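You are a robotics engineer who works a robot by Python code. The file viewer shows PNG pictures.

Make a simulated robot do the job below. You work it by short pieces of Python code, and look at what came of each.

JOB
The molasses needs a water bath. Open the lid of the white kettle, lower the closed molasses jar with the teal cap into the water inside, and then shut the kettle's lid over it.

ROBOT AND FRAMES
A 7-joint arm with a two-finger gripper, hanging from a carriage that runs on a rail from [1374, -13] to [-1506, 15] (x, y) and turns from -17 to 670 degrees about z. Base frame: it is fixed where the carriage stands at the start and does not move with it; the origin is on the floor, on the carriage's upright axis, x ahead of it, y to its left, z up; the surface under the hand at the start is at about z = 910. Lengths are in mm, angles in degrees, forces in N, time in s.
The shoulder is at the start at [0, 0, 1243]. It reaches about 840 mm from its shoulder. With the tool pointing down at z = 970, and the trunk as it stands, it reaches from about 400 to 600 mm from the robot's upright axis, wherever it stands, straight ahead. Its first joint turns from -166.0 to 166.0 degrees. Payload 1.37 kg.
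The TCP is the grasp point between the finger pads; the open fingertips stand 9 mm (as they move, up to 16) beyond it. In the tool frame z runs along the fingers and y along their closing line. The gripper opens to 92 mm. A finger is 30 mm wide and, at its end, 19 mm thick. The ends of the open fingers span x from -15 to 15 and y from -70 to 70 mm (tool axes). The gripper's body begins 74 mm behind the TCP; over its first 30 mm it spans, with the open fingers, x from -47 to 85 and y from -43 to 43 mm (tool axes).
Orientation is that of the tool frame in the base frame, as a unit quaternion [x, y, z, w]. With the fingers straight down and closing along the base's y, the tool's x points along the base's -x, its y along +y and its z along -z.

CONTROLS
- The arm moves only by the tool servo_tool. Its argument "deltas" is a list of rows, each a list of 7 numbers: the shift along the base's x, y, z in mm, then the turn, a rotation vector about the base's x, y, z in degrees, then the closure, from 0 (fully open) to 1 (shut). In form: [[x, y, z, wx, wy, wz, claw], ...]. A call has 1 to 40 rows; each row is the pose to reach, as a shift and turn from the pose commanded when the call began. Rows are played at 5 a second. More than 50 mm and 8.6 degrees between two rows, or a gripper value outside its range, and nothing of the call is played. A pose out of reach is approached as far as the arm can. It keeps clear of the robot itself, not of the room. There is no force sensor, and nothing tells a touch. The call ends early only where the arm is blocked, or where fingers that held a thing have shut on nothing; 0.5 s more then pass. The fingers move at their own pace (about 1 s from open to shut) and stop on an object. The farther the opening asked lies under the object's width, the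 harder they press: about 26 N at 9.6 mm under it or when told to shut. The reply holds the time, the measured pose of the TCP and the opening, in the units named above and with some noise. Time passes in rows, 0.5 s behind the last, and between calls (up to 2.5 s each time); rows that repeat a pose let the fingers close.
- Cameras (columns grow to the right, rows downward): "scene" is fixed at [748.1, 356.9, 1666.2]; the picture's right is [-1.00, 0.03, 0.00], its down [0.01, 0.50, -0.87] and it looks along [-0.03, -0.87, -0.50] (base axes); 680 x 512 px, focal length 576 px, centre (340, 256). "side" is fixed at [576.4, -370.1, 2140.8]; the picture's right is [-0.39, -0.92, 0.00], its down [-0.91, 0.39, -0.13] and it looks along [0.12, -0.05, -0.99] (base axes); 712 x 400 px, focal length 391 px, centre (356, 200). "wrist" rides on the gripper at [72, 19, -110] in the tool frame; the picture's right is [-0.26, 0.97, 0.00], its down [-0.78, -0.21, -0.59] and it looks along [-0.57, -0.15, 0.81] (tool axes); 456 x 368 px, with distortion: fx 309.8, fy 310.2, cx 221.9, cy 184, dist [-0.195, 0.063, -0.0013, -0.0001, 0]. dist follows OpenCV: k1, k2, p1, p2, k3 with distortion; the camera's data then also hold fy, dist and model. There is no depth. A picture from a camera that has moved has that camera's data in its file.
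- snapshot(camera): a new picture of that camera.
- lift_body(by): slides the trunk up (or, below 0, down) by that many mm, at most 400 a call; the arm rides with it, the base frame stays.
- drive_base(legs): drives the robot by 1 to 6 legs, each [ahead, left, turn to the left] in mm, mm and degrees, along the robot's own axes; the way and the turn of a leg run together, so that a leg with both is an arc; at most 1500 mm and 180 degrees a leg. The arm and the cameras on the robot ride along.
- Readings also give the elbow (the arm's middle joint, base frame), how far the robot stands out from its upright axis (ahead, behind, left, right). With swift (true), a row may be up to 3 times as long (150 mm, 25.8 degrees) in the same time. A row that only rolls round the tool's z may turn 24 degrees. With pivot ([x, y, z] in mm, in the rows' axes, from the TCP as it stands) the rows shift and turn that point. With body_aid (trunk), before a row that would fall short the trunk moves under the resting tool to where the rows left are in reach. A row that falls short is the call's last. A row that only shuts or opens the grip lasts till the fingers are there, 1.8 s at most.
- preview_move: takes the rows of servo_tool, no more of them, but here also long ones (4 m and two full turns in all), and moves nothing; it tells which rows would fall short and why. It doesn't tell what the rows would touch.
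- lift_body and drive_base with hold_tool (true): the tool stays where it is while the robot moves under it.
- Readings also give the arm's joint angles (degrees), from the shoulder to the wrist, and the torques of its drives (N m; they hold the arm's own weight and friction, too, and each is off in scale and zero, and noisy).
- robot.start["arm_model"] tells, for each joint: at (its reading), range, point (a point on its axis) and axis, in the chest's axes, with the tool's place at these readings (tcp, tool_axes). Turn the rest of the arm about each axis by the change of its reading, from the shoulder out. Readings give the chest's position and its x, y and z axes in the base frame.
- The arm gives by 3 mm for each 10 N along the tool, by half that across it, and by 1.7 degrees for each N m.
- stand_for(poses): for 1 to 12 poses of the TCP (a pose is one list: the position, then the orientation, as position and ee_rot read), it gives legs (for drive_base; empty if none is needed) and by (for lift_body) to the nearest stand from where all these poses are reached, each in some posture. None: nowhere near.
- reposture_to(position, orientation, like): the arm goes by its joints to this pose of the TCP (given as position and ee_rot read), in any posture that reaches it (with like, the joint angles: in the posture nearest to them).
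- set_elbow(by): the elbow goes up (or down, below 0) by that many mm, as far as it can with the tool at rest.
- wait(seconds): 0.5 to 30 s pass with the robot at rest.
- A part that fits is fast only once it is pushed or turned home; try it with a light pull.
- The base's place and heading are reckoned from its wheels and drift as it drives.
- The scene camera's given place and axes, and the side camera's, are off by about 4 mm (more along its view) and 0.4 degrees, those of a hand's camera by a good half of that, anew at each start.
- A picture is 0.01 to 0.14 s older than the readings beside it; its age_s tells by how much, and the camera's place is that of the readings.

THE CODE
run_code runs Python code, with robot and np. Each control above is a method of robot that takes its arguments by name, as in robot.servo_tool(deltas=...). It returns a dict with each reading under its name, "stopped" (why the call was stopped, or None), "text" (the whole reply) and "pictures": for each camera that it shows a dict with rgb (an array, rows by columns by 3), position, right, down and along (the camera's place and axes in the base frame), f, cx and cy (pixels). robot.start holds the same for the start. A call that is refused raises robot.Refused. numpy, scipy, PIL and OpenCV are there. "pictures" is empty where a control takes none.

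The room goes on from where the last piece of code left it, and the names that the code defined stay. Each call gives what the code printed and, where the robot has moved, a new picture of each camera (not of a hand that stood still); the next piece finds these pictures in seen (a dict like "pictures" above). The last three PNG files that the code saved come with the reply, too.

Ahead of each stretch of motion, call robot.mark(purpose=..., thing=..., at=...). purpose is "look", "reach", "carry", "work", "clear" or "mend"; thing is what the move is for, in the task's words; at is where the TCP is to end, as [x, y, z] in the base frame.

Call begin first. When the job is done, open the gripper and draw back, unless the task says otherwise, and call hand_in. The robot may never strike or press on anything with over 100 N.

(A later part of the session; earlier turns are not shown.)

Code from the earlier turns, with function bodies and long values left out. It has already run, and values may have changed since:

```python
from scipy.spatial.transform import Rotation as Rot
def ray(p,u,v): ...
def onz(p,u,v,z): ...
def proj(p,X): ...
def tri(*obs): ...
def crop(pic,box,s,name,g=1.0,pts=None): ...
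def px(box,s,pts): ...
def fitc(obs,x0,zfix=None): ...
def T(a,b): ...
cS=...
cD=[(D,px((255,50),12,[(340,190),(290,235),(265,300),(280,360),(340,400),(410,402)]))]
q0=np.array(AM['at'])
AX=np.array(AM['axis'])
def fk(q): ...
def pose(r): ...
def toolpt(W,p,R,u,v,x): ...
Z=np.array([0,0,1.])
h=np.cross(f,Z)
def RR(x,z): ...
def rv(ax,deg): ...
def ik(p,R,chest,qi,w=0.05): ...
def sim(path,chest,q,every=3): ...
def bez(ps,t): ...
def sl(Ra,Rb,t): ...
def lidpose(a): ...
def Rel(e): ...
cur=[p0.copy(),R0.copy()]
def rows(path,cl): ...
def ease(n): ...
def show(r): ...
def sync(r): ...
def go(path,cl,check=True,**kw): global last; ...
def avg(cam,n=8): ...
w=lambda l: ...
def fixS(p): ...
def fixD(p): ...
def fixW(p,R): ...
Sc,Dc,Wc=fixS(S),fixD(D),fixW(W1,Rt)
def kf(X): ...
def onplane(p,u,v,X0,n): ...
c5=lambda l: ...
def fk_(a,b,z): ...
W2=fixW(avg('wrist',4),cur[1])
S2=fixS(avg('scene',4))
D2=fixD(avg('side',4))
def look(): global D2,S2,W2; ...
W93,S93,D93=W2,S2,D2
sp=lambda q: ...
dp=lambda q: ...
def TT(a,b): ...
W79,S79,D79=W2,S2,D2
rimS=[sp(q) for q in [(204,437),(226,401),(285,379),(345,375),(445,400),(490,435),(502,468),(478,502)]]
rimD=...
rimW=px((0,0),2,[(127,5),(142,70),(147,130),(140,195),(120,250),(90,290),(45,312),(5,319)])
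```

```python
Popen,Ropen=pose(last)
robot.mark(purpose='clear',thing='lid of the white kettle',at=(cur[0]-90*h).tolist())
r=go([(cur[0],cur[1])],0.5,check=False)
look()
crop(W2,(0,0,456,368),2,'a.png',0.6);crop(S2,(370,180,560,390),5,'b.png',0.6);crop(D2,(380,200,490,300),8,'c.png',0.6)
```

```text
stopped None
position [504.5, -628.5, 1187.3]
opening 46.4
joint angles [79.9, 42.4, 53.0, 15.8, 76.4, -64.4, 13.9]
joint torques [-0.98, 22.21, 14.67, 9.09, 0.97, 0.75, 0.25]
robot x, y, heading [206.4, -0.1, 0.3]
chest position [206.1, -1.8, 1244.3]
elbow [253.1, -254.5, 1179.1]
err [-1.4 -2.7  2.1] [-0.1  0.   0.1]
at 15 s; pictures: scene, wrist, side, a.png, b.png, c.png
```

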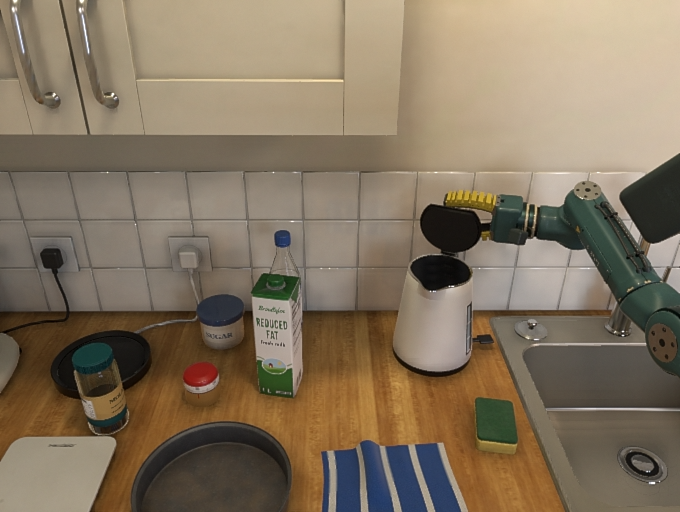

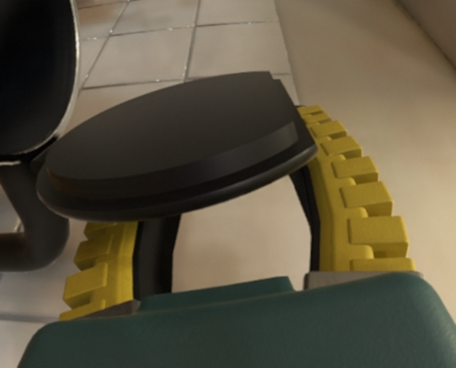

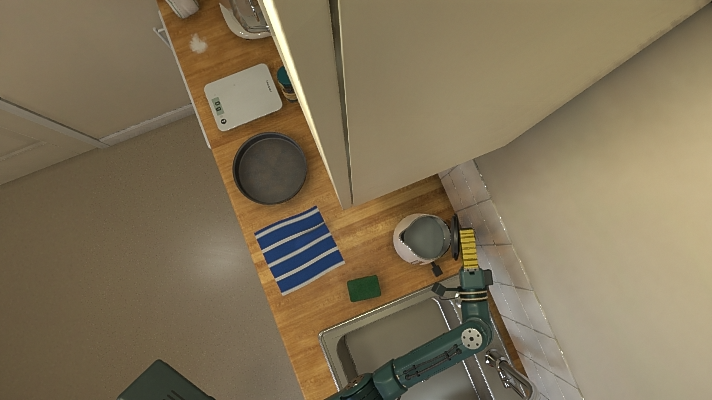

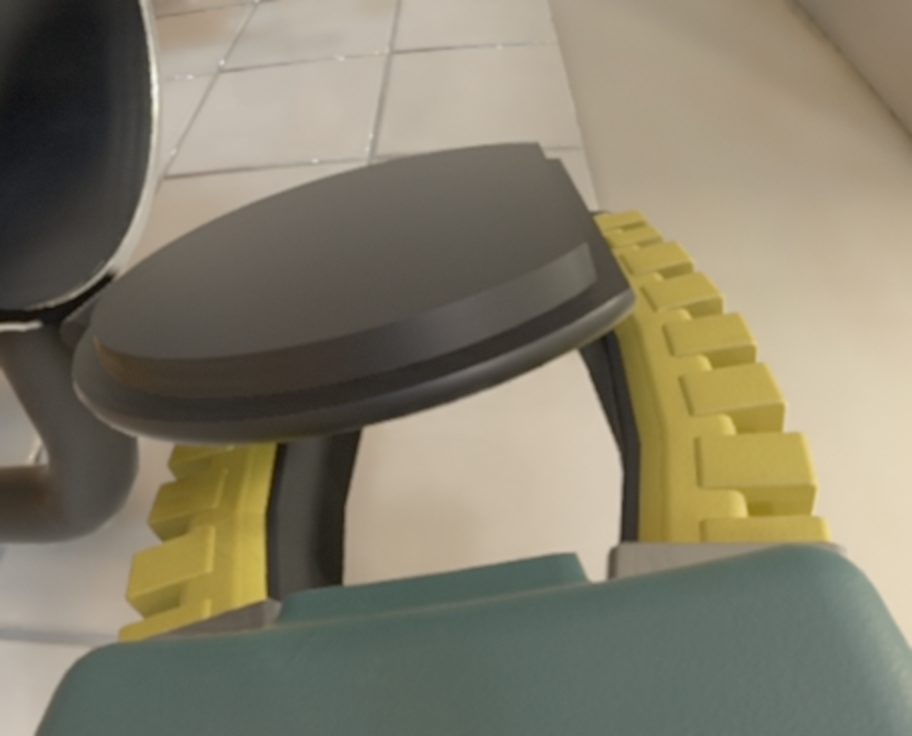

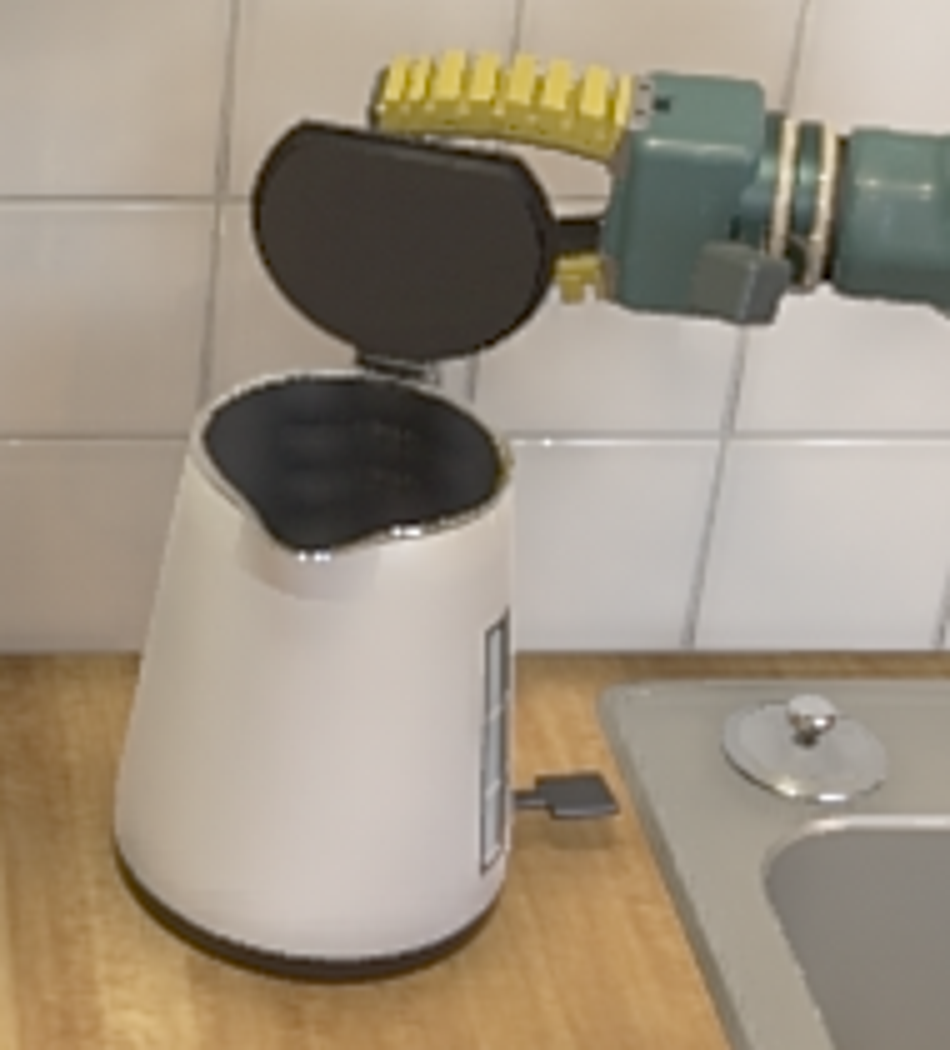

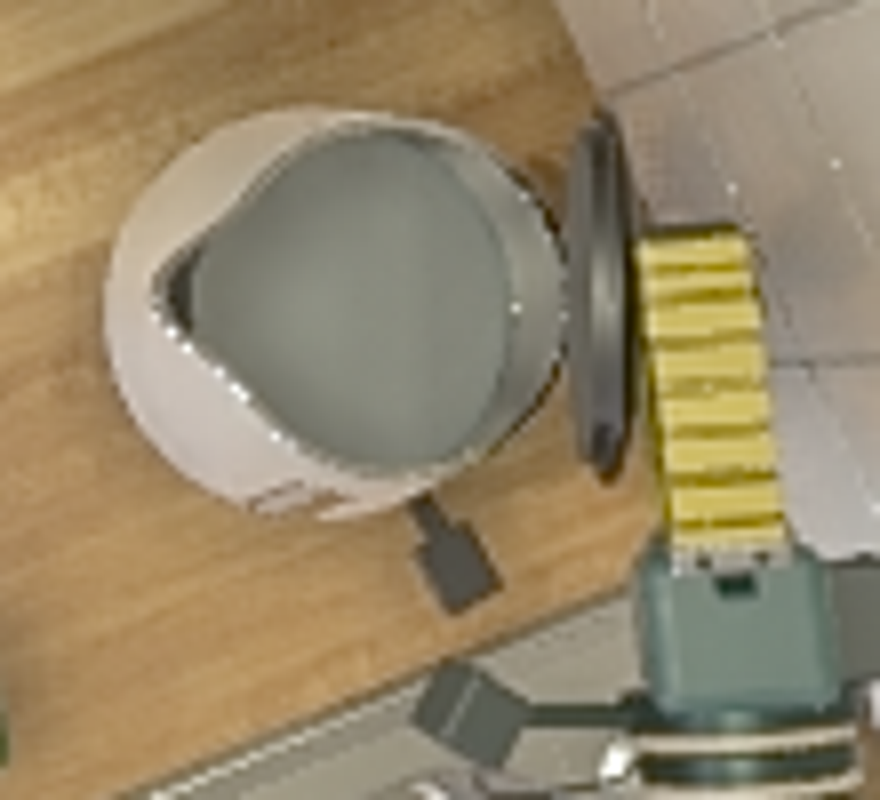

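```python
print('towel',tri((Sc,443,443),(Dc,345,263)),'sink',tri((Sc,491,318),(Dc,470,270)))
print('cupboard',tri((Sc,397,134),(Dc,343,208)))
print('milk',onz(Sc,258,393,905),onz(Sc,294,398,905),onz(Sc,303,378,905))
print('tap',tri((Sc,617,328),(Dc,493,356)),onplane(Sc,676,192,np.array([120,0,0]),np.array([1.,0,0])))
C2=np.array([538.,-561,0]);a=np.radians(66.7);f2=np.array([np.cos(a),np.sin(a),0]);h2=np.cross(f2,Z)
H2=C2-61.7*f2+Z*1105.5
def box(x,y,z,n=4): return np.array([[a,b,c] for a in np.linspace(*x,n) for b in np.linspace(*y,n) for c in np.linspace(*z,n)])
def toolpts(half=49):
    fi=np.array([[x,s*(half+(43-half)*max(0,(-z-25)/49)-d),z] for x in (-15,0,15) for s in (-1,1) for d in (0,18) for z in np.linspace(-74,15,19)])
    body=np.r_[box((-28,30),(-43,43),(-118,-74),6),box((-47,-28),(-18,18),(-118,-78)),box((58,90),(3,35),(-135,-98)),
      [[36*np.cos(t),36*np.sin(t),z] for t in np.arange(0,6.28,.5) for z in (-125,-150,-185)]]
    return fi,body
def armpts(q,ch):
    R=np.eye(3);ax=[]
    for i in range(7):
        ax.append(R@AX[i]);R=R@Rot.from_rotvec(AX[i]*np.radians(q[i]-q0[i])).as_matrix()
    P=fk(q)[2]+ch;a6=ax[5];a5=ax[4];b=np.cross(a5,a6)
    s=np.sign((P[4]-P[5])@a6)
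    ring=[np.cos(t)*a5+np.sin(t)*b for t in np.arange(0,6.28,.4)]
    pts=[P[5]+s*a6*l+39*u for l in (-36,0,40,70,98) for u in ring]
    pts+=[P[5]+s*a6*(62+38*np.cos(t))+38*np.sin(t)*b-a5*l for l in range(20,220,25) for t in np.arange(0,6.28,.5)]
    return np.array(pts)
def dbox(P,lo,hi):
    d=np.maximum(np.array(lo)-P,P-np.array(hi));return (np.linalg.norm(np.maximum(d,0),axis=1)+np.minimum(d.max(1),0)).min()
def dlid(P,ang=82):
    L=(P-H2)@rv(h2,ang);u=L@f2-61.7;v=L@h2;w_=L@Z
    out=[]
    for rad,ch,lo,hi in ((59,42,-3,9),(51,37,-12,-3)):
        d=np.c_[np.maximum(np.hypot(u,v)-rad,u-ch),np.maximum(lo-w_,w_-hi)]
        out.append((np.linalg.norm(np.maximum(d,0),axis=1)+np.minimum(d.max(1),0)).min())
    return min(out)
def dket(P):
    u=(P-C2)@f2;v=(P-C2)@h2;r=np.hypot(u,v);z=np.minimum(P[:,2],1103)
    rw=57.2+(1102-z)*.112+20*np.clip(1-np.abs(np.arctan2(v,u))/.7,0,1)**1.5*np.clip((z-1075)/27,0,1)
    return (np.hypot(r-rw,P[:,2]-z)-2).min()
def check(path,ch,q,half=49,jar=None,every=1):
    fi,body=toolpts(half);ch=np.array(ch,float)
    for i,(p,R) in enumerate(path):
        q,e=ik(p,R,ch,q);T_=p+np.r_[fi,body]@R.T;A=np.r_[T_,armpts(q,ch)]
        s=''
        if jar is not None:
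            J=p+jar@R.T;A=np.r_[A,J];s='jar lid %.0f ket %.0f'%(dlid(J),dket(J))
        if i%every==0 or i==len(path)-1 or e>1.5: print(i,p.round(),q.round(),'e%.0f cup %.0f tap %.0f milk %.0f lid %.0f ket %.1f'%(e,dbox(A,[650,-800,1415],[2000,-372,2200]),dbox(A,[100,-660,900],[140,-420,1260]),dbox(A,[795,-520,900],[885,-430,1150]),dlid(T_),dket(T_)),s)
    return q
def Rlean(az,lam):
    u=np.array([np.cos(np.radians(az)),np.sin(np.radians(az)),0]);c,s=np.cos(np.radians(lam)),np.sin(np.radians(lam))
    return RR(u*c-Z*s,-Z*c-u*s)
Rj=Rlean(102,22)
jar=np.array([[33*np.cos(t),33*np.sin(t),z] for t in np.arange(0,6.28,.25) for z in np.linspace(-141,9,31)])@Rj
ins=[(C2+a*f2+b*h2+Z*z,Rj) for a,b,z in [(150,-50,1200),(120,-40,1262),(12,-5,1262),(12,-4,1230),(12,-3,1200),(10,-3,1160),(5,-2,1120),(0,0,1095),(-5,3,1075),(-9,6,1060)]]
for ch in ([300,0,1243],[300,0,1360]):
    print(ch);check(ins,ch,np.array([60,20,80,20,0,-100,30.]),jar=jar)
```

```text
towel (array([ 556.3, -320.8,  903. ]), [np.float64(2.4), np.float64(2.4)]) sink (array([ 384.4, -672.7,  900.8]), [np.float64(2.8), np.float64(2.8)])
cupboard (array([ 656.1, -376.3, 1424.2]), [np.float64(1.2), np.float64(1.2)])
milk [ 882.2 -447.7  905. ] [ 814.6 -432.7  905. ] [ 799.7 -486.   905. ]
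tap (array([ 122.1, -627.6,  901.9]), [np.float64(1.3), np.float64(1.3)]) [ 120.  -578.6 1244.5]
[300, 0, 1243]
0 [ 551. -403. 1200.] [  46.   26.   95.   13.  -13. -115.   25.] e14 cup 60 tap 360 milk 197 lid 148 ket 112.6 jar lid 154 ket 57
1 [ 549. -435. 1262.] [  49.   46.   88.    2.  -12. -115.   22.] e9 cup 42 tap 357 milk 213 lid 127 ket 153.8 jar lid 123 ket 31
2 [ 538. -548. 1262.] [  58.   75.   49.    2.   -8. -105.   17.] e0 cup 24 tap 345 milk 226 lid 47 ket 137.5 jar lid 15 ket 20
3 [ 539. -548. 1230.] [  58.   67.   54.    3.   -8. -104.   17.] e0 cup 24 tap 339 milk 218 lid 18 ket 105.5 jar lid 15 ket 11
4 [ 540. -549. 1200.] [  58.   60.   59.    4.   -8. -102.   17.] e0 cup 24 tap 335 milk 210 lid 5 ket 75.5 jar lid 15 ket 11
5 [ 539. -551. 1160.] [  58.   52.   62.    6.   -7. -100.   17.] e0 cup 40 tap 331 milk 208 lid 9 ket 35.6 jar lid 18 ket 13
6 [ 538. -556. 1120.] [ 58.  46.  64.   7.  -7. -96.  17.] e0 cup 72 tap 328 milk 210 lid 11 ket 3.2 jar lid 18 ket 17
7 [ 538. -561. 1095.] [ 59.  44.  63.   8.  -7. -93.  18.] e0 cup 94 tap 327 milk 211 lid 15 ket 2.4 jar lid 19 ket 22
8 [ 539. -567. 1075.] [ 59.  43.  61.   7.  -7. -91.  18.] e0 cup 112 tap 325 milk 201 lid 14 ket 2.6 jar lid 31 ket 18
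9 [ 540. -572. 1060.] [ 59.  43.  59.   7.  -7. -89.  18.] e0 cup 126 tap 325 milk 193 lid 12 ket 2.9 jar lid 42 ket 15
[300, 0, 1360]
0 [ 551. -403. 1200.] [  45.   -2.   95.   34.  -12. -108.   27.] e0 cup 73 tap 360 milk 197 lid 148 ket 112.6 jar lid 154 ket 57
1 [ 549. -435. 1262.] [  49.   18.   89.   26.  -11. -112.   23.] e0 cup 43 tap 357 milk 213 lid 127 ket 153.8 jar lid 123 ket 31
2 [ 538. -548. 1262.] [  58.   47.   61.   14.   -8. -101.   17.] e0 cup 25 tap 346 milk 226 lid 47 ket 137.5 jar lid 15 ket 20
3 [ 539. -548. 1230.] [ 58.  42.  62.  16.  -7. -99.  18.] e0 cup 24 tap 339 milk 218 lid 18 ket 105.5 jar lid 15 ket 11
4 [ 540. -549. 1200.] [ 58.  38.  63.  17.  -7. -96.  18.] e0 cup 24 tap 335 milk 210 lid 5 ket 75.5 jar lid 15 ket 11
5 [ 539. -551. 1160.] [ 58.  33.  62.  18.  -7. -92.  18.] e0 cup 40 tap 329 milk 208 lid 9 ket 35.6 jar lid 18 ket 13
6 [ 538. -556. 1120.] [ 58.  30.  60.  18.  -7. -88.  19.] e0 cup 72 tap 326 milk 210 lid 11 ket 3.2 jar lid 18 ket 17
7 [ 538. -561. 1095.] [ 59.  30.  57.  18.  -7. -84.  19.] e0 cup 95 tap 324 milk 211 lid 15 ket 2.4 jar lid 19 ket 22
8 [ 539. -567. 1075.] [ 59.  31.  54.  17.  -7. -81.  19.] e0 cup 113 tap 323 milk 201 lid 14 ket 2.6 jar lid 31 ket 18
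9 [ 540. -572. 1060.] [ 59.  33.  51.  16.  -7. -79.  19.] e0 cup 128 tap 323 milk 193 lid 12 ket 2.9 jar lid 42 ket 15
at 15 s; pictures: none, as the robot has not moved
```

```python
qn=np.array(last['joint angles'])
pa,Ra=pose(last)
back=[(pa-Ra[:,2]*45*t,Ra) for t in ease(3)]
q=check(back,[206,-2,1244],qn,half=44)
pb=back[-1][0]+Z*100
Rp=Rlean(125,22)
JT=np.array([1135.,-385,1054])
xb=850
pc=np.array([206+JT[0]-xb-25,-335,1135])
swing=[(bez([pb,[440,-480,1285],[450,-380,1200],pc],t),sl(Ra,Rp,t)) for t in ease(16)]
q=check(swing,[206,-2,1344],q,half=70)
print(np.degrees(Rot.from_matrix(Rp@Ra.T).magnitude()))
d=np.array([xb-206,-6,0])
q=check([(pc+d*t,Rp) for t in (1,)]+[(JT-Z*9,Rp),(JT+[-10,45,75],Rp)],[xb,-8,1344],q,half=70)
for t in (.4,.5,.6,.7): check([(pc+d*t,Rp)],np.array([206,-2,1344])+d*t,q,half=70)
```

```text
0 [ 492. -624. 1188.] [ 81.  40.  55.  16.  77. -66.  14.] e0 cup 231 tap 93 milk 302 lid 1 ket 38.1 
1 [ 474. -619. 1189.] [ 83.  37.  59.  17.  77. -68.  15.] e0 cup 241 tap 79 milk 317 lid 2 ket 40.6 
2 [ 462. -615. 1189.] [ 84.  35.  61.  18.  78. -69.  15.] e0 cup 249 tap 66 milk 328 lid 3 ket 43.9 
0 [ 459. -600. 1288.] [ 84.  31.  67.  19.  75. -71.  17.] e0 cup 174 tap 66 milk 344 lid 14 ket 113.4 
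1 [ 457. -581. 1286.] [ 83.  26.  73.  20.  71. -74.  18.] e0 cup 174 tap 68 milk 346 lid 18 ket 111.1 
2 [ 454. -560. 1283.] [ 83.  20.  79.  22.  67. -77.  19.] e0 cup 175 tap 74 milk 349 lid 29 ket 108.9 
3 [ 452. -537. 1277.] [ 82.  14.  85.  24.  62. -81.  20.] e0 cup 178 tap 82 milk 349 lid 40 ket 107.3 
4 [ 451. -513. 1270.] [ 80.   8.  91.  27.  57. -84.  20.] e0 cup 179 tap 93 milk 343 lid 54 ket 107.6 
5 [ 450. -488. 1260.] [ 78.   2.  95.  32.  52. -88.  20.] e0 cup 182 tap 104 milk 333 lid 72 ket 110.5 
6 [ 449. -464. 1248.] [ 75.  -3.  95.  41.  46. -93.  21.] e0 cup 188 tap 117 milk 322 lid 91 ket 115.3 
7 [ 450. -441. 1235.] [ 72.  -8.  95.  49.  40. -97.  20.] e0 cup 197 tap 134 milk 312 lid 110 ket 118.5 
8 [ 451. -420. 1220.] [  68.  -12.   95.   55.   34. -101.   19.] e0 cup 209 tap 154 milk 302 lid 128 ket 122.4 
9 [ 453. -401. 1205.] [  64.  -16.   95.   59.   27. -104.   18.] e0 cup 217 tap 175 milk 292 lid 144 ket 127.3 
10 [ 455. -384. 1190.] [  59.  -19.   95.   62.   20. -106.   16.] e0 cup 228 tap 196 milk 286 lid 158 ket 132.4 
11 [ 457. -369. 1176.] [  54.  -21.   95.   63.   13. -107.   15.] e0 cup 226 tap 217 milk 283 lid 170 ket 137.1 
12 [ 460. -357. 1163.] [  50.  -23.   95.   64.    7. -108.   13.] e0 cup 219 tap 236 milk 282 lid 180 ket 141.4 
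13 [ 462. -347. 1152.] [  46.  -24.   94.   63.    2. -108.   12.] e0 cup 215 tap 253 milk 283 lid 188 ket 145.1 
14 [ 464. -340. 1142.] [  43.  -25.   93.   63.   -2. -108.   12.] e0 cup 213 tap 259 milk 285 lid 195 ket 147.8 
15 [ 466. -335. 1135.] [  41.  -25.   93.   62.   -5. -109.   11.] e0 cup 213 tap 263 milk 286 lid 199 ket 149.7 
86.1626838643496
0 [1110. -341. 1135.] [  41.  -25.   93.   62.   -5. -109.   11.] e0 cup 71 tap 866 milk 169 lid 536 ket 482.8 
1 [1135. -385. 1045.] [ 44. -17.  80.  52.  -4. -94.  10.] e0 cup 126 tap 871 milk 181 lid 549 ket 485.0 
2 [1125. -340. 1129.] [  39.  -22.   91.   61.   -6. -108.   13.] e0 cup 75 tap 875 milk 183 lid 550 ket 496.5 
0 [ 724. -337. 1135.] [  41.  -24.   92.   63.   -5. -109.   11.] e0 cup 74 tap 512 milk 108 lid 253 ket 151.6 
0 [ 788. -338. 1135.] [  41.  -24.   92.   63.   -5. -109.   11.] e0 cup 73 tap 571 milk 60 lid 286 ket 201.7 
0 [ 852. -339. 1135.] [  41.  -24.   92.   63.   -5. -109.   11.] e0 cup 73 tap 628 milk 35 lid 328 ket 253.9 
0 [ 917. -339. 1135.] [  41.  -24.   92.   63.   -5. -109.   11.] e0 cup 72 tap 686 milk 35 lid 376 ket 309.0
at 15 s; pictures: none, as the robot has not moved
```

```python
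robot.mark(purpose='clear',thing='lid of the white kettle',at=pb.tolist())
c0,Rc=cur[0].copy(),cur[1].copy()
r=go([(c0-(Rc[:,2]*47+3*f2)*t,Rc) for t in ease(3)],0.5)
r=robot.lift_body(by=100);show(r);sync(r)
robot.mark(purpose='reach',thing='molasses jar with the teal cap',at=(JT-Z*9).tolist())
c0,Rc=cur[0].copy(),cur[1].copy()
swing=[(bez([c0,[445,-480,1285],[452,-380,1200],pc],t),sl(Rc,Rp,t)) for t in ease(14)]
r=go(swing,np.linspace(.47,0,14))
```

```text
stopped None
position [460.6, -616.0, 1186.4]
opening 46.4
joint angles [84.4, 34.9, 60.7, 18.0, 77.5, -69.0, 15.5]
joint torques [-0.57, 19.59, 14.53, 9.08, 1.18, 0.68, 0.13]
robot x, y, heading [206.5, -0.1, 0.3]
chest position [206.2, -1.9, 1244.3]
elbow [229.3, -240.7, 1165.0]
err [ 0.5 -2.1 -0.6] [-0.2  0.1  0.1]
stopped None
position [459.2, -614.5, 1201.5]
opening 46.4
joint angles [84.4, 36.0, 61.3, 18.1, 76.9, -69.4, 17.3]
joint torques [-0.89, 20.91, 14.4, 9.37, 1.07, 0.78, 0.23]
robot x, y, heading [206.4, -0.1, 0.3]
chest position [206.1, -1.8, 1244.3]
elbow [231.3, -240.2, 1175.8]
PREVIEW would fall short: row 10, 11, 12, 13, 14 (row 10: joint 3, 6 at its end (1 is at the shoulder); short by 24.0 mm and 7.0 degrees; the last pose is in reach with the trunk moved by 100.0 mm; with body_aid the robot looks for a place from which the rows are in reach)
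at 17 s; pictures: scene, wrist, side
```

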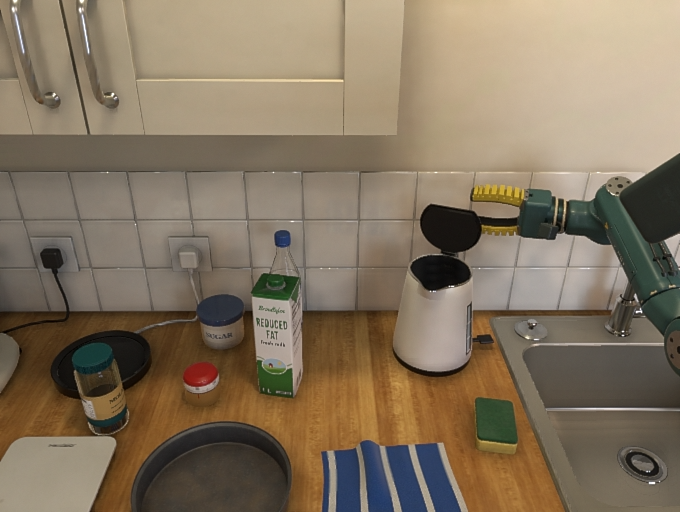

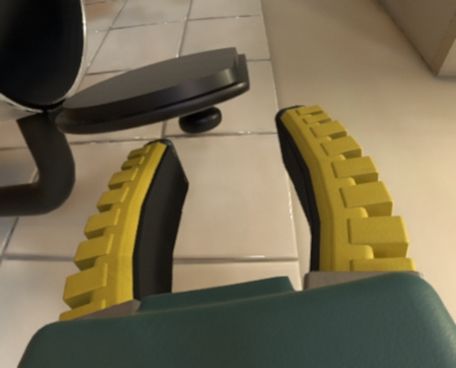

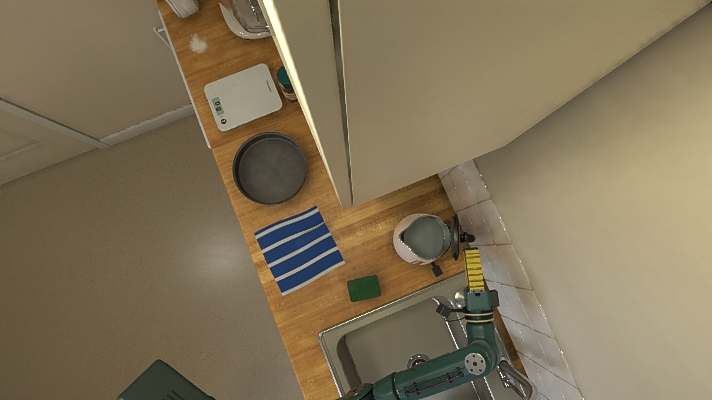

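```python
print(robot.snapshot(camera='scene')['text'])
r=robot.wait(seconds=0.5);print(r['text'])
```

```text
taken
time_s: 17.8
position: [459.2, -614.5, 1201.5]
ee_rot: [0.541, 0.477, 0.352, 0.597]
opening: 46.4
joint angles: [84.4, 36.0, 61.3, 18.1, 76.9, -69.4, 17.3]
joint torques: [-1.24, 20.83, 14.45, 8.98, 1.07, 0.81, 0.2]
elbow: [231.3, -240.2, 1175.8]
trunk travel left (down, up): [-362.0, 298.0]
robot x, y, heading: [206.4, -0.1, 0.3]
stands out: [339.0, 94.0, 94.0, 640.0]
chest position: [206.1, -1.8, 1244.3]
chest axes: [[1.0, 0.0063, 0.0], [-0.0063, 1.0, 0.0], [0.0, 0.0, 1.0]]
at 18 s; pictures: scene, wrist, side
```

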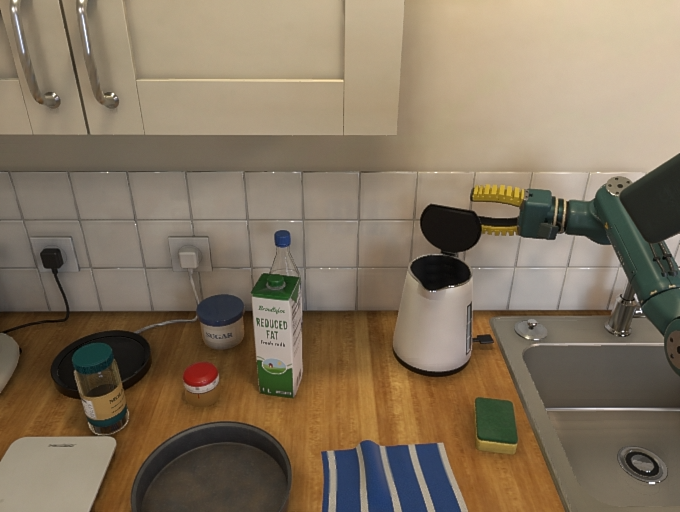

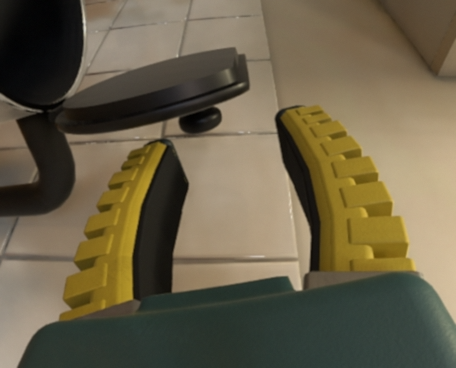

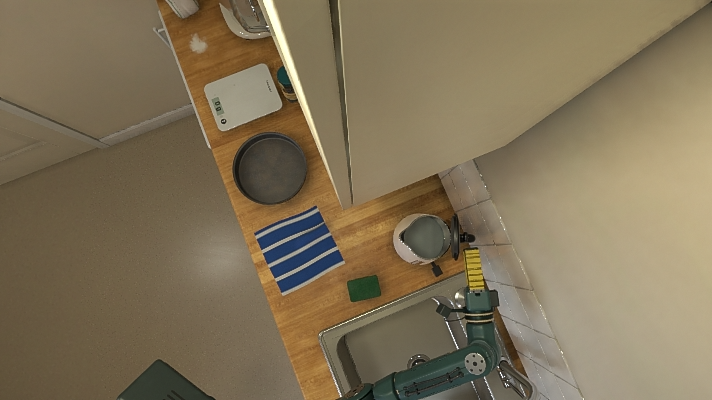

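```python
robot.mark(purpose='clear',thing='lid of the white kettle',at=(cur[0]+Z*90).tolist())
rl=robot.lift_body(by=90);print(rl['text']);sync(rl);last=rl
```

```text
time_s: 19.5
position: [459.5, -614.2, 1290.9]
ee_rot: [0.541, 0.478, 0.351, 0.596]
opening: 46.4
joint angles: [84.4, 36.2, 61.7, 17.3, 76.9, -69.4, 17.2]
joint torques: [-1.03, 21.35, 14.68, 8.94, 1.1, 0.76, 0.28]
elbow: [230.0, -241.6, 1262.3]
trunk travel left (down, up): [-452.0, 208.0]
robot x, y, heading: [206.4, -0.1, 0.3]
stands out: [339.0, 94.0, 94.0, 640.0]
chest position: [204.5, -1.2, 1331.3]
chest axes: [[1.0, 0.0063, 0.0], [-0.0063, 1.0, 0.0], [0.0, 0.0, 1.0]]
at 20 s; pictures: scene, wrist, side
```

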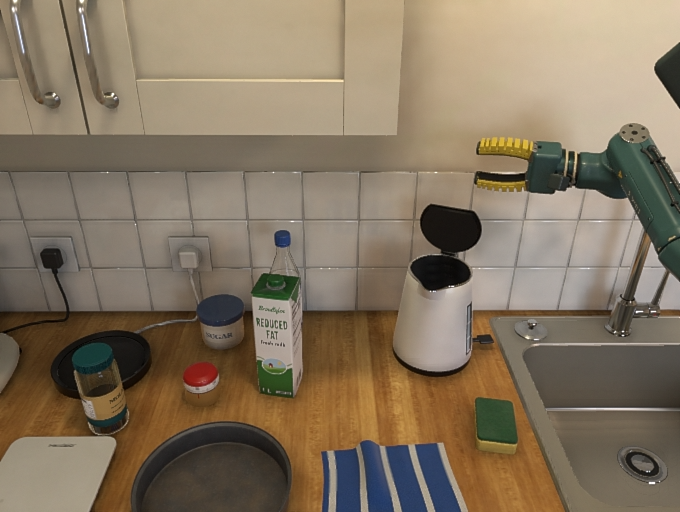

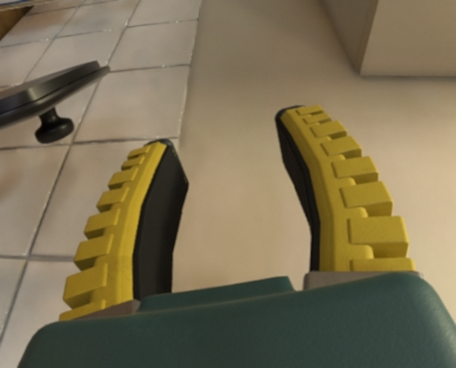

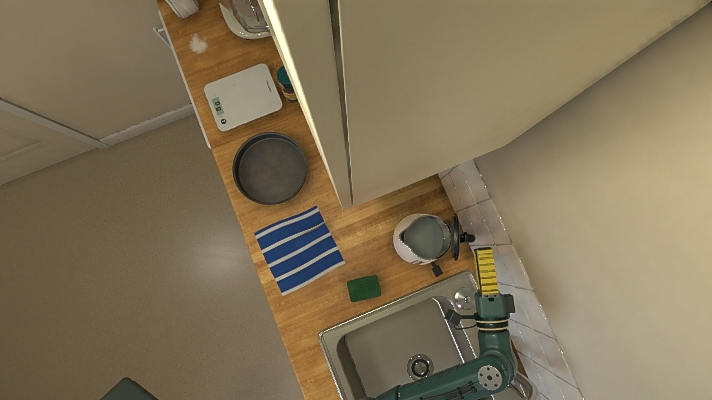

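```python
look();Wo,So,Do=W2,S2,D2
robot.mark(purpose='reach',thing='molasses jar with the teal cap',at=(JT-Z*9).tolist())
c0,Rc=cur[0].copy(),cur[1].copy()
pc=np.array([476,-338,1130.])
swing=[(bez([c0,[448,-480,1285],[458,-385,1200],pc],t),sl(Rc,Rp,t)) for t in ease(14)]
r=go(swing,np.linspace(.47,0,14))
if r and np.linalg.norm(pose(r)[0]-pc)<8:
    r=robot.drive_base(legs=[[630,-9,0]]);print(r['text']);sync(r);last=r
    look();Wj=W2
    crop(W2,(0,0,456,368),3,'a.png',0.7,pts=[JT+[30.5*np.cos(t),30.5*np.sin(t),0] for t in np.arange(0,6.28,.3)])
```

```text
stopped None
position [478.5, -337.5, 1130.4]
opening 91.6
joint angles [40.4, -21.3, 93.4, 58.1, -5.8, -108.7, 12.1]
joint torques [-1.32, 11.26, 13.52, 7.05, -0.51, 0.71, 0.22]
robot x, y, heading [206.4, -0.1, 0.3]
chest position [204.6, -1.2, 1331.3]
elbow [284.5, -68.3, 1170.1]
err [2.5 0.5 0.4] [-0.1  0.1 -0.1]
time_s: 27.2
position: [1112.9, -344.1, 1129.8]
ee_rot: [0.454, 0.87, -0.089, 0.169]
opening: 91.6
joint angles: [40.5, -21.2, 93.4, 58.0, -5.8, -108.7, 12.1]
joint torques: [-0.85, 10.62, 13.33, 7.88, -0.46, 0.66, 0.13]
elbow: [920.1, -78.1, 1173.1]
trunk travel left (down, up): [-450.0, 210.0]
robot x, y, heading: [840.2, -9.1, 0.5]
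stands out: [339.0, 123.0, 115.0, 390.0]
chest position: [838.6, -7.3, 1331.5]
chest axes: [[1.0, 0.0063, -0.0001], [-0.0063, 1.0, 0.0001], [0.0001, -0.0001, 1.0]]
at 27 s; pictures: scene, wrist, side, a.png
```

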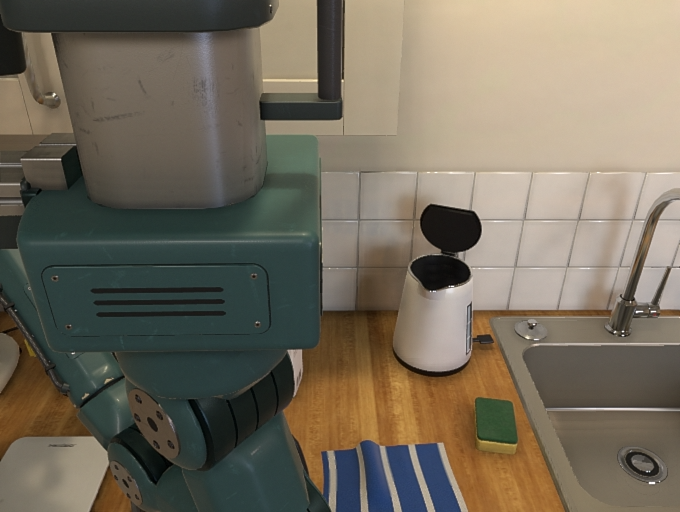

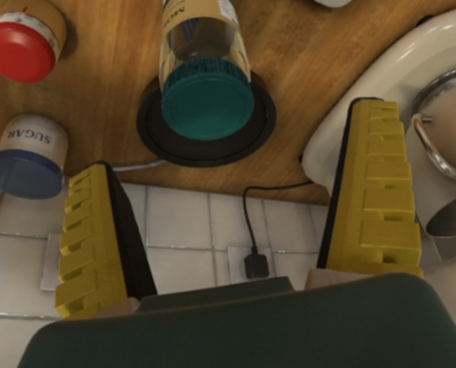

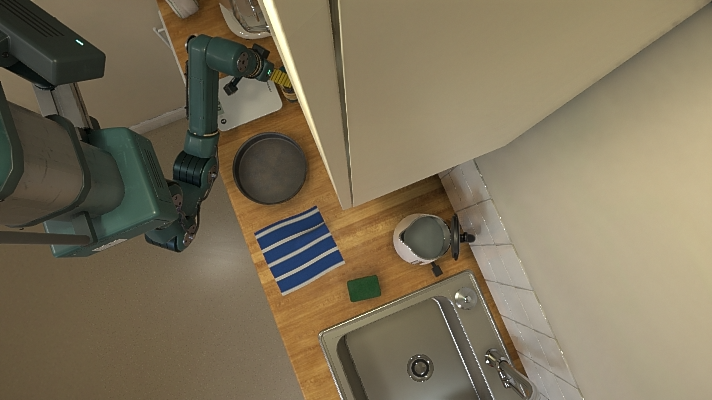

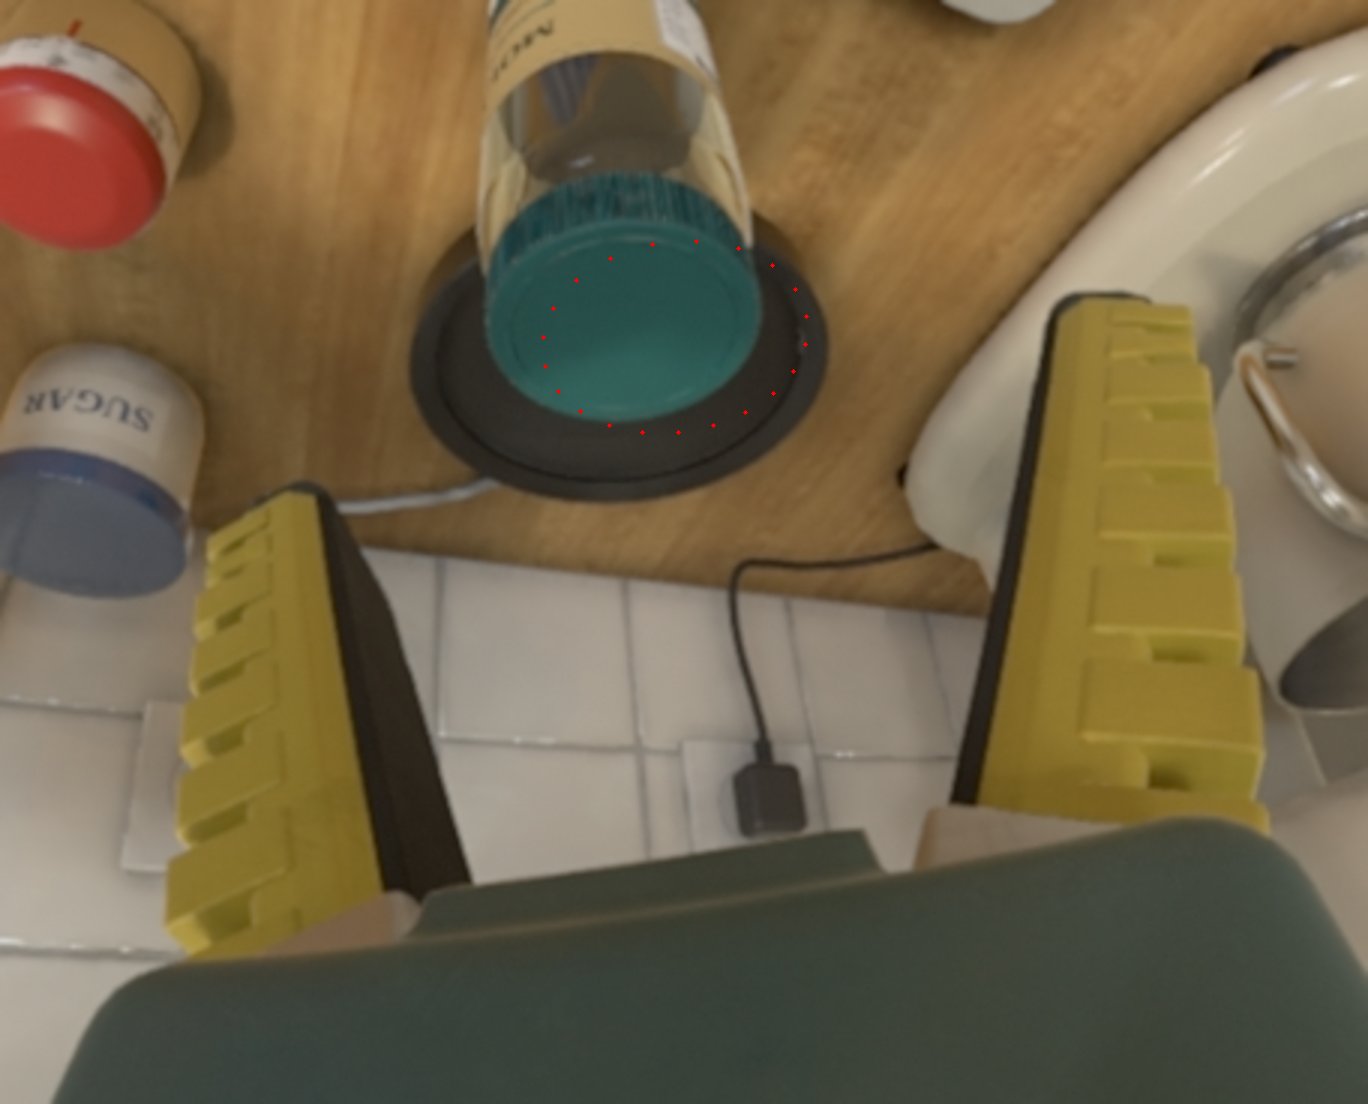

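```python
capW=w([(486,320),(500,368),(545,405),(615,421),(690,408),(745,362),(761,310),(745,265),(690,230),(625,221),(555,235),(505,272)])
for z in (1045,1050,1055,1060): print(z,fitc([(Wj,capW)],[1130,-385,z,30],z),fitc([(Sc,cS[0][1])],[1130,-385,z,30],z)[0],fitc([(Dc,cD[0][1])],[1130,-385,z,30],z)[0])
bp=px((50,320),7,[(272,745),(310,792),(380,808),(460,790),(530,735),(553,680)])
for z in (903,907,911): print('base',z,fitc([(Sc,bp)],[1150,-400,z,30],z)[0], 'kettle',fitc([(Sc,px((370,230),6,[(108,720),(150,790),(250,855),(370,875),(480,855),(570,785)]))],[550,-550,z,80],z)[0])
crop(Wj,(140,0,280,160),7,'a.png',0.6)
```

```text
1045 (array([1125.4, -391.2, 1044.8,   32.6]), np.float64(0.7759238692642967)) [1141.8 -399.6 2632.5   31. ] [1131.6 -378.8 1044.3   28.7]
1050 (array([1123.6, -386.8, 1050. ,   31.6]), np.float64(0.7519028189569283)) [1138.6 -393.5 1050.    30.8] [1129.  -378.7 1049.7   28.6]
1055 (array([1121.7, -382.3, 1055. ,   30.6]), np.float64(0.7278810576886094)) [1135.5 -387.4 1055.    30.5] [1126.5 -378.7 1055.    28.4]
1060 (array([1119.8, -377.9, 1057.3,   29.6]), np.float64(0.7038178588968762)) [1132.3 -381.3 1060.4   30.3] [1124.  -378.7 1059.3   28.3]
base 903 [1138.8 -388.9  914.2   33.2] kettle [ 547.9 -568.9  903.    80.2]
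base 907 [1136.8 -385.   883.3   33. ] kettle [ 549.  -564.1  907.    79.8]
base 911 [1134.7 -381.1  908.2   32.9] kettle [ 550.  -559.2  911.    79.4]
at 27 s; pictures: a.png
```

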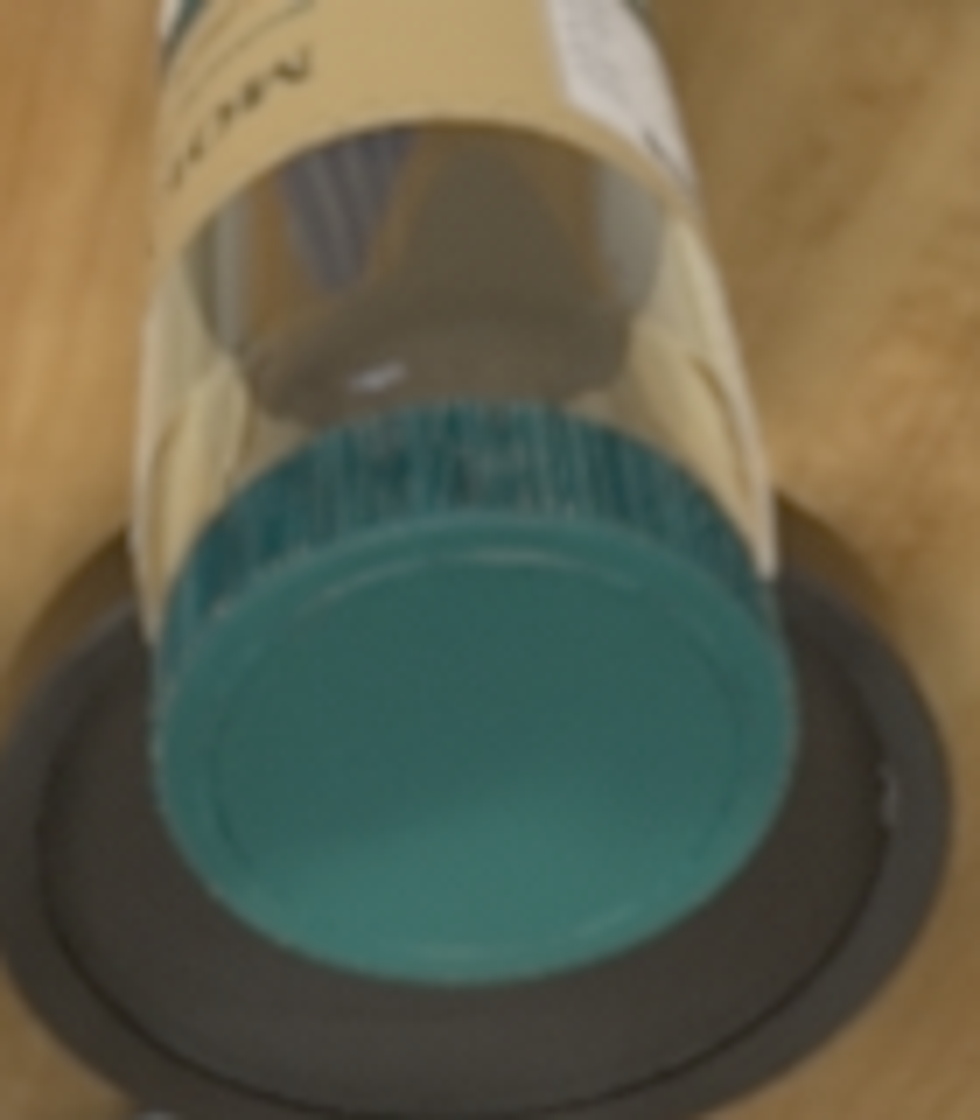

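```python
JT=np.array([1121.7,-382.3,1055]);G=JT-Z*5
robot.mark(purpose='reach',thing='molasses jar with the teal cap',at=G.tolist())
c0,Rc=cur[0].copy(),cur[1].copy()
r=go([(bez([c0,G-Rp[:,2]*40,G],t),sl(Rc,Rp,t)) for t in ease(6)],np.linspace(0,.08,6))
look();Wg=W2
crop(W2,(60,40,420,300),4,'a.png',0.7,pts=[JT+[30.6*np.cos(t),30.6*np.sin(t),0] for t in np.arange(0,6.28,.3)]+[pose(r)[0]])
```

```text
stopped None
position [1123.1, -381.4, 1052.5]
opening 84.2
joint angles [43.8, -18.0, 83.4, 52.4, -4.5, -96.1, 10.3]
joint torques [-1.24, 11.09, 13.63, 8.89, -0.66, 0.77, 0.24]
robot x, y, heading [840.5, -9.2, 0.5]
chest position [839.0, -7.5, 1331.5]
elbow [920.1, -82.5, 1149.1]
err [1.4 0.9 2.5] [-0.2  0.1  0. ]
at 29 s; pictures: scene, wrist, side, a.png
```

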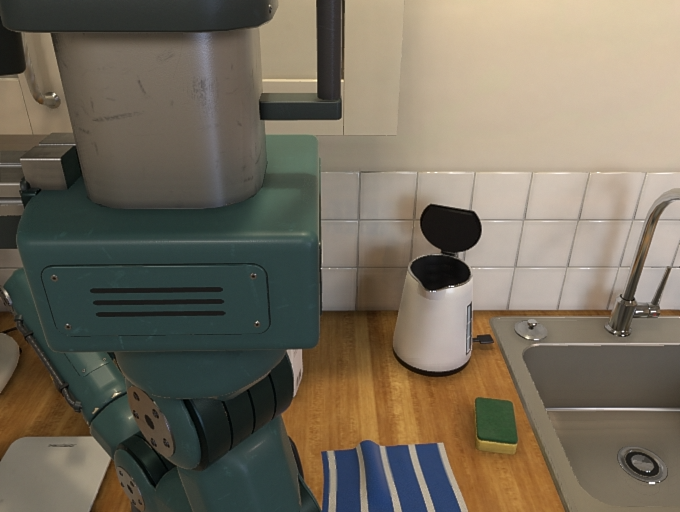

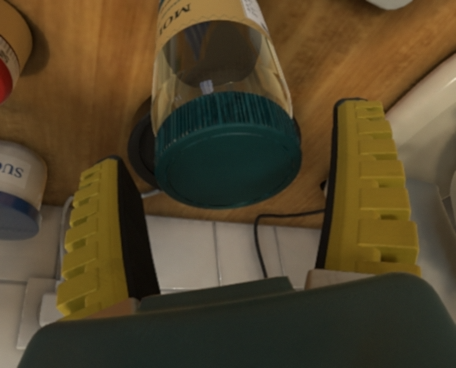

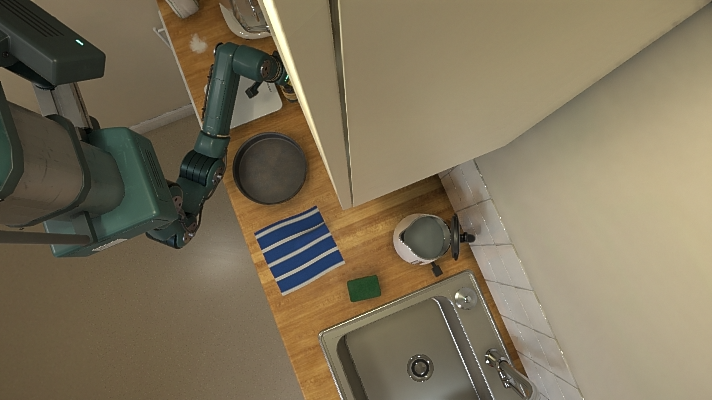

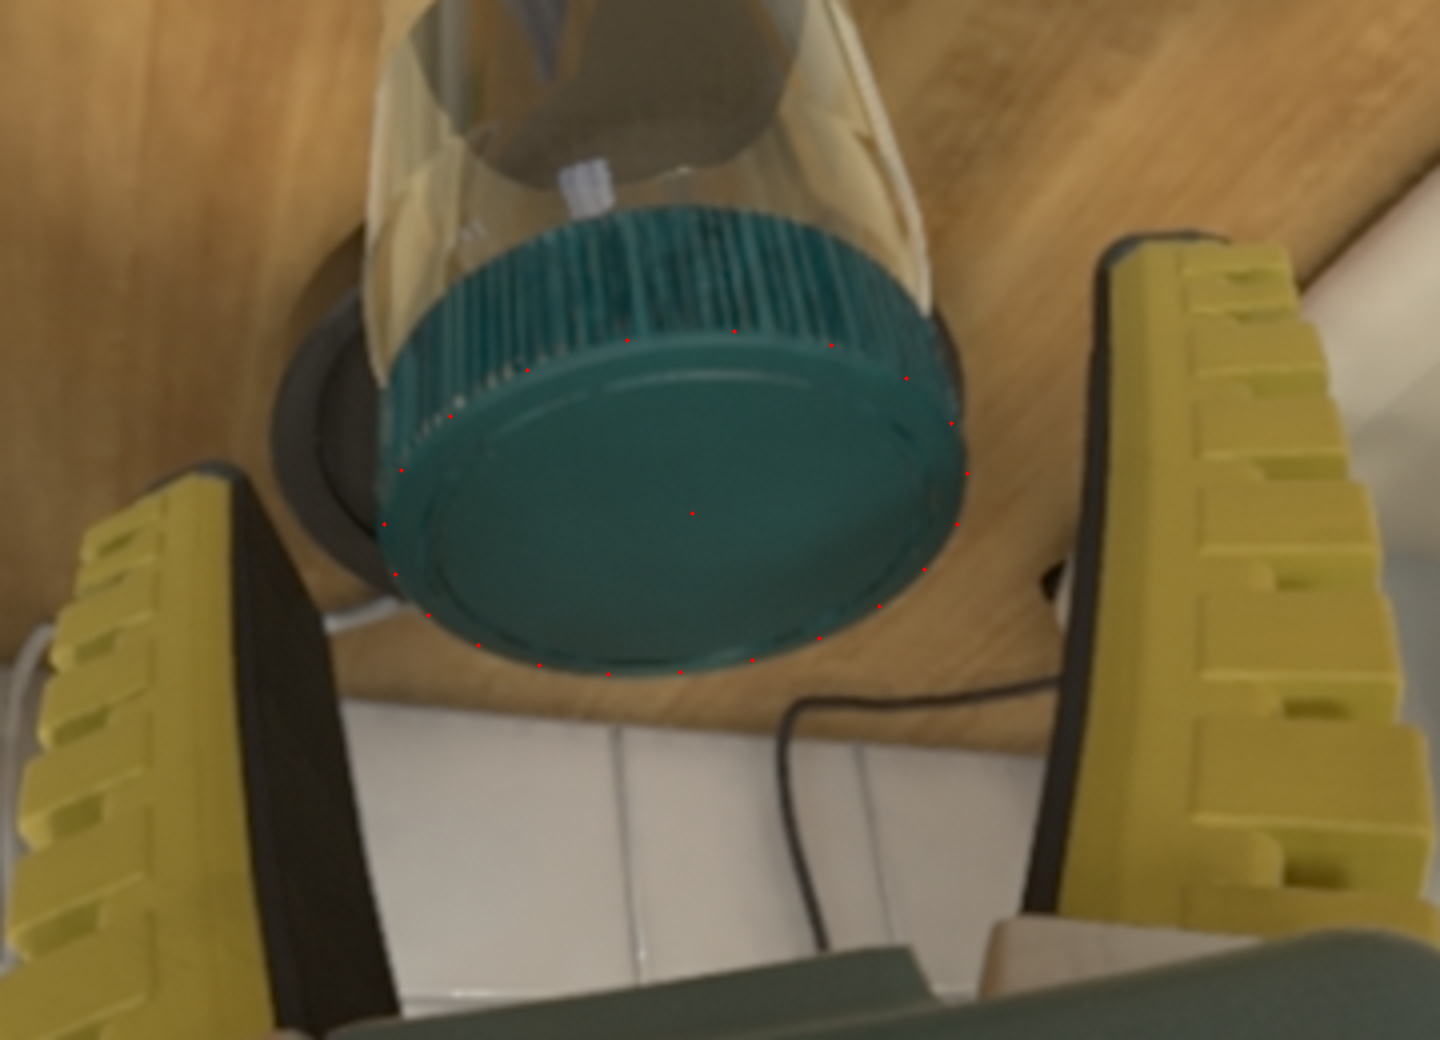

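```python
r=go([(G+[-1,-.7,-2],Rp),(G+[-1,-.7,-2],Rp)],[.2,.56],check=False)
look();Wg2=W2
crop(W2,(60,40,420,300),4,'a.png',0.7,pts=[JT+[30.6*np.cos(t),30.6*np.sin(t),0] for t in np.arange(0,6.28,.3)]+[pose(r)[0]])
```

```text
stopped None
position [1121.1, -385.0, 1051.4]
opening 57.0
joint angles [44.1, -18.3, 83.3, 52.7, -4.4, -95.8, 10.1]
joint torques [0.16, 10.34, 13.12, 7.93, -0.73, 0.41, 0.13]
robot x, y, heading [840.5, -9.2, 0.5]
chest position [840.5, -6.8, 1330.8]
elbow [916.7, -83.1, 1149.2]
err [ 0.4 -2.   3.4] [-0.3 -0.1 -0.1]
at 30 s; pictures: scene, wrist, side, a.png
```

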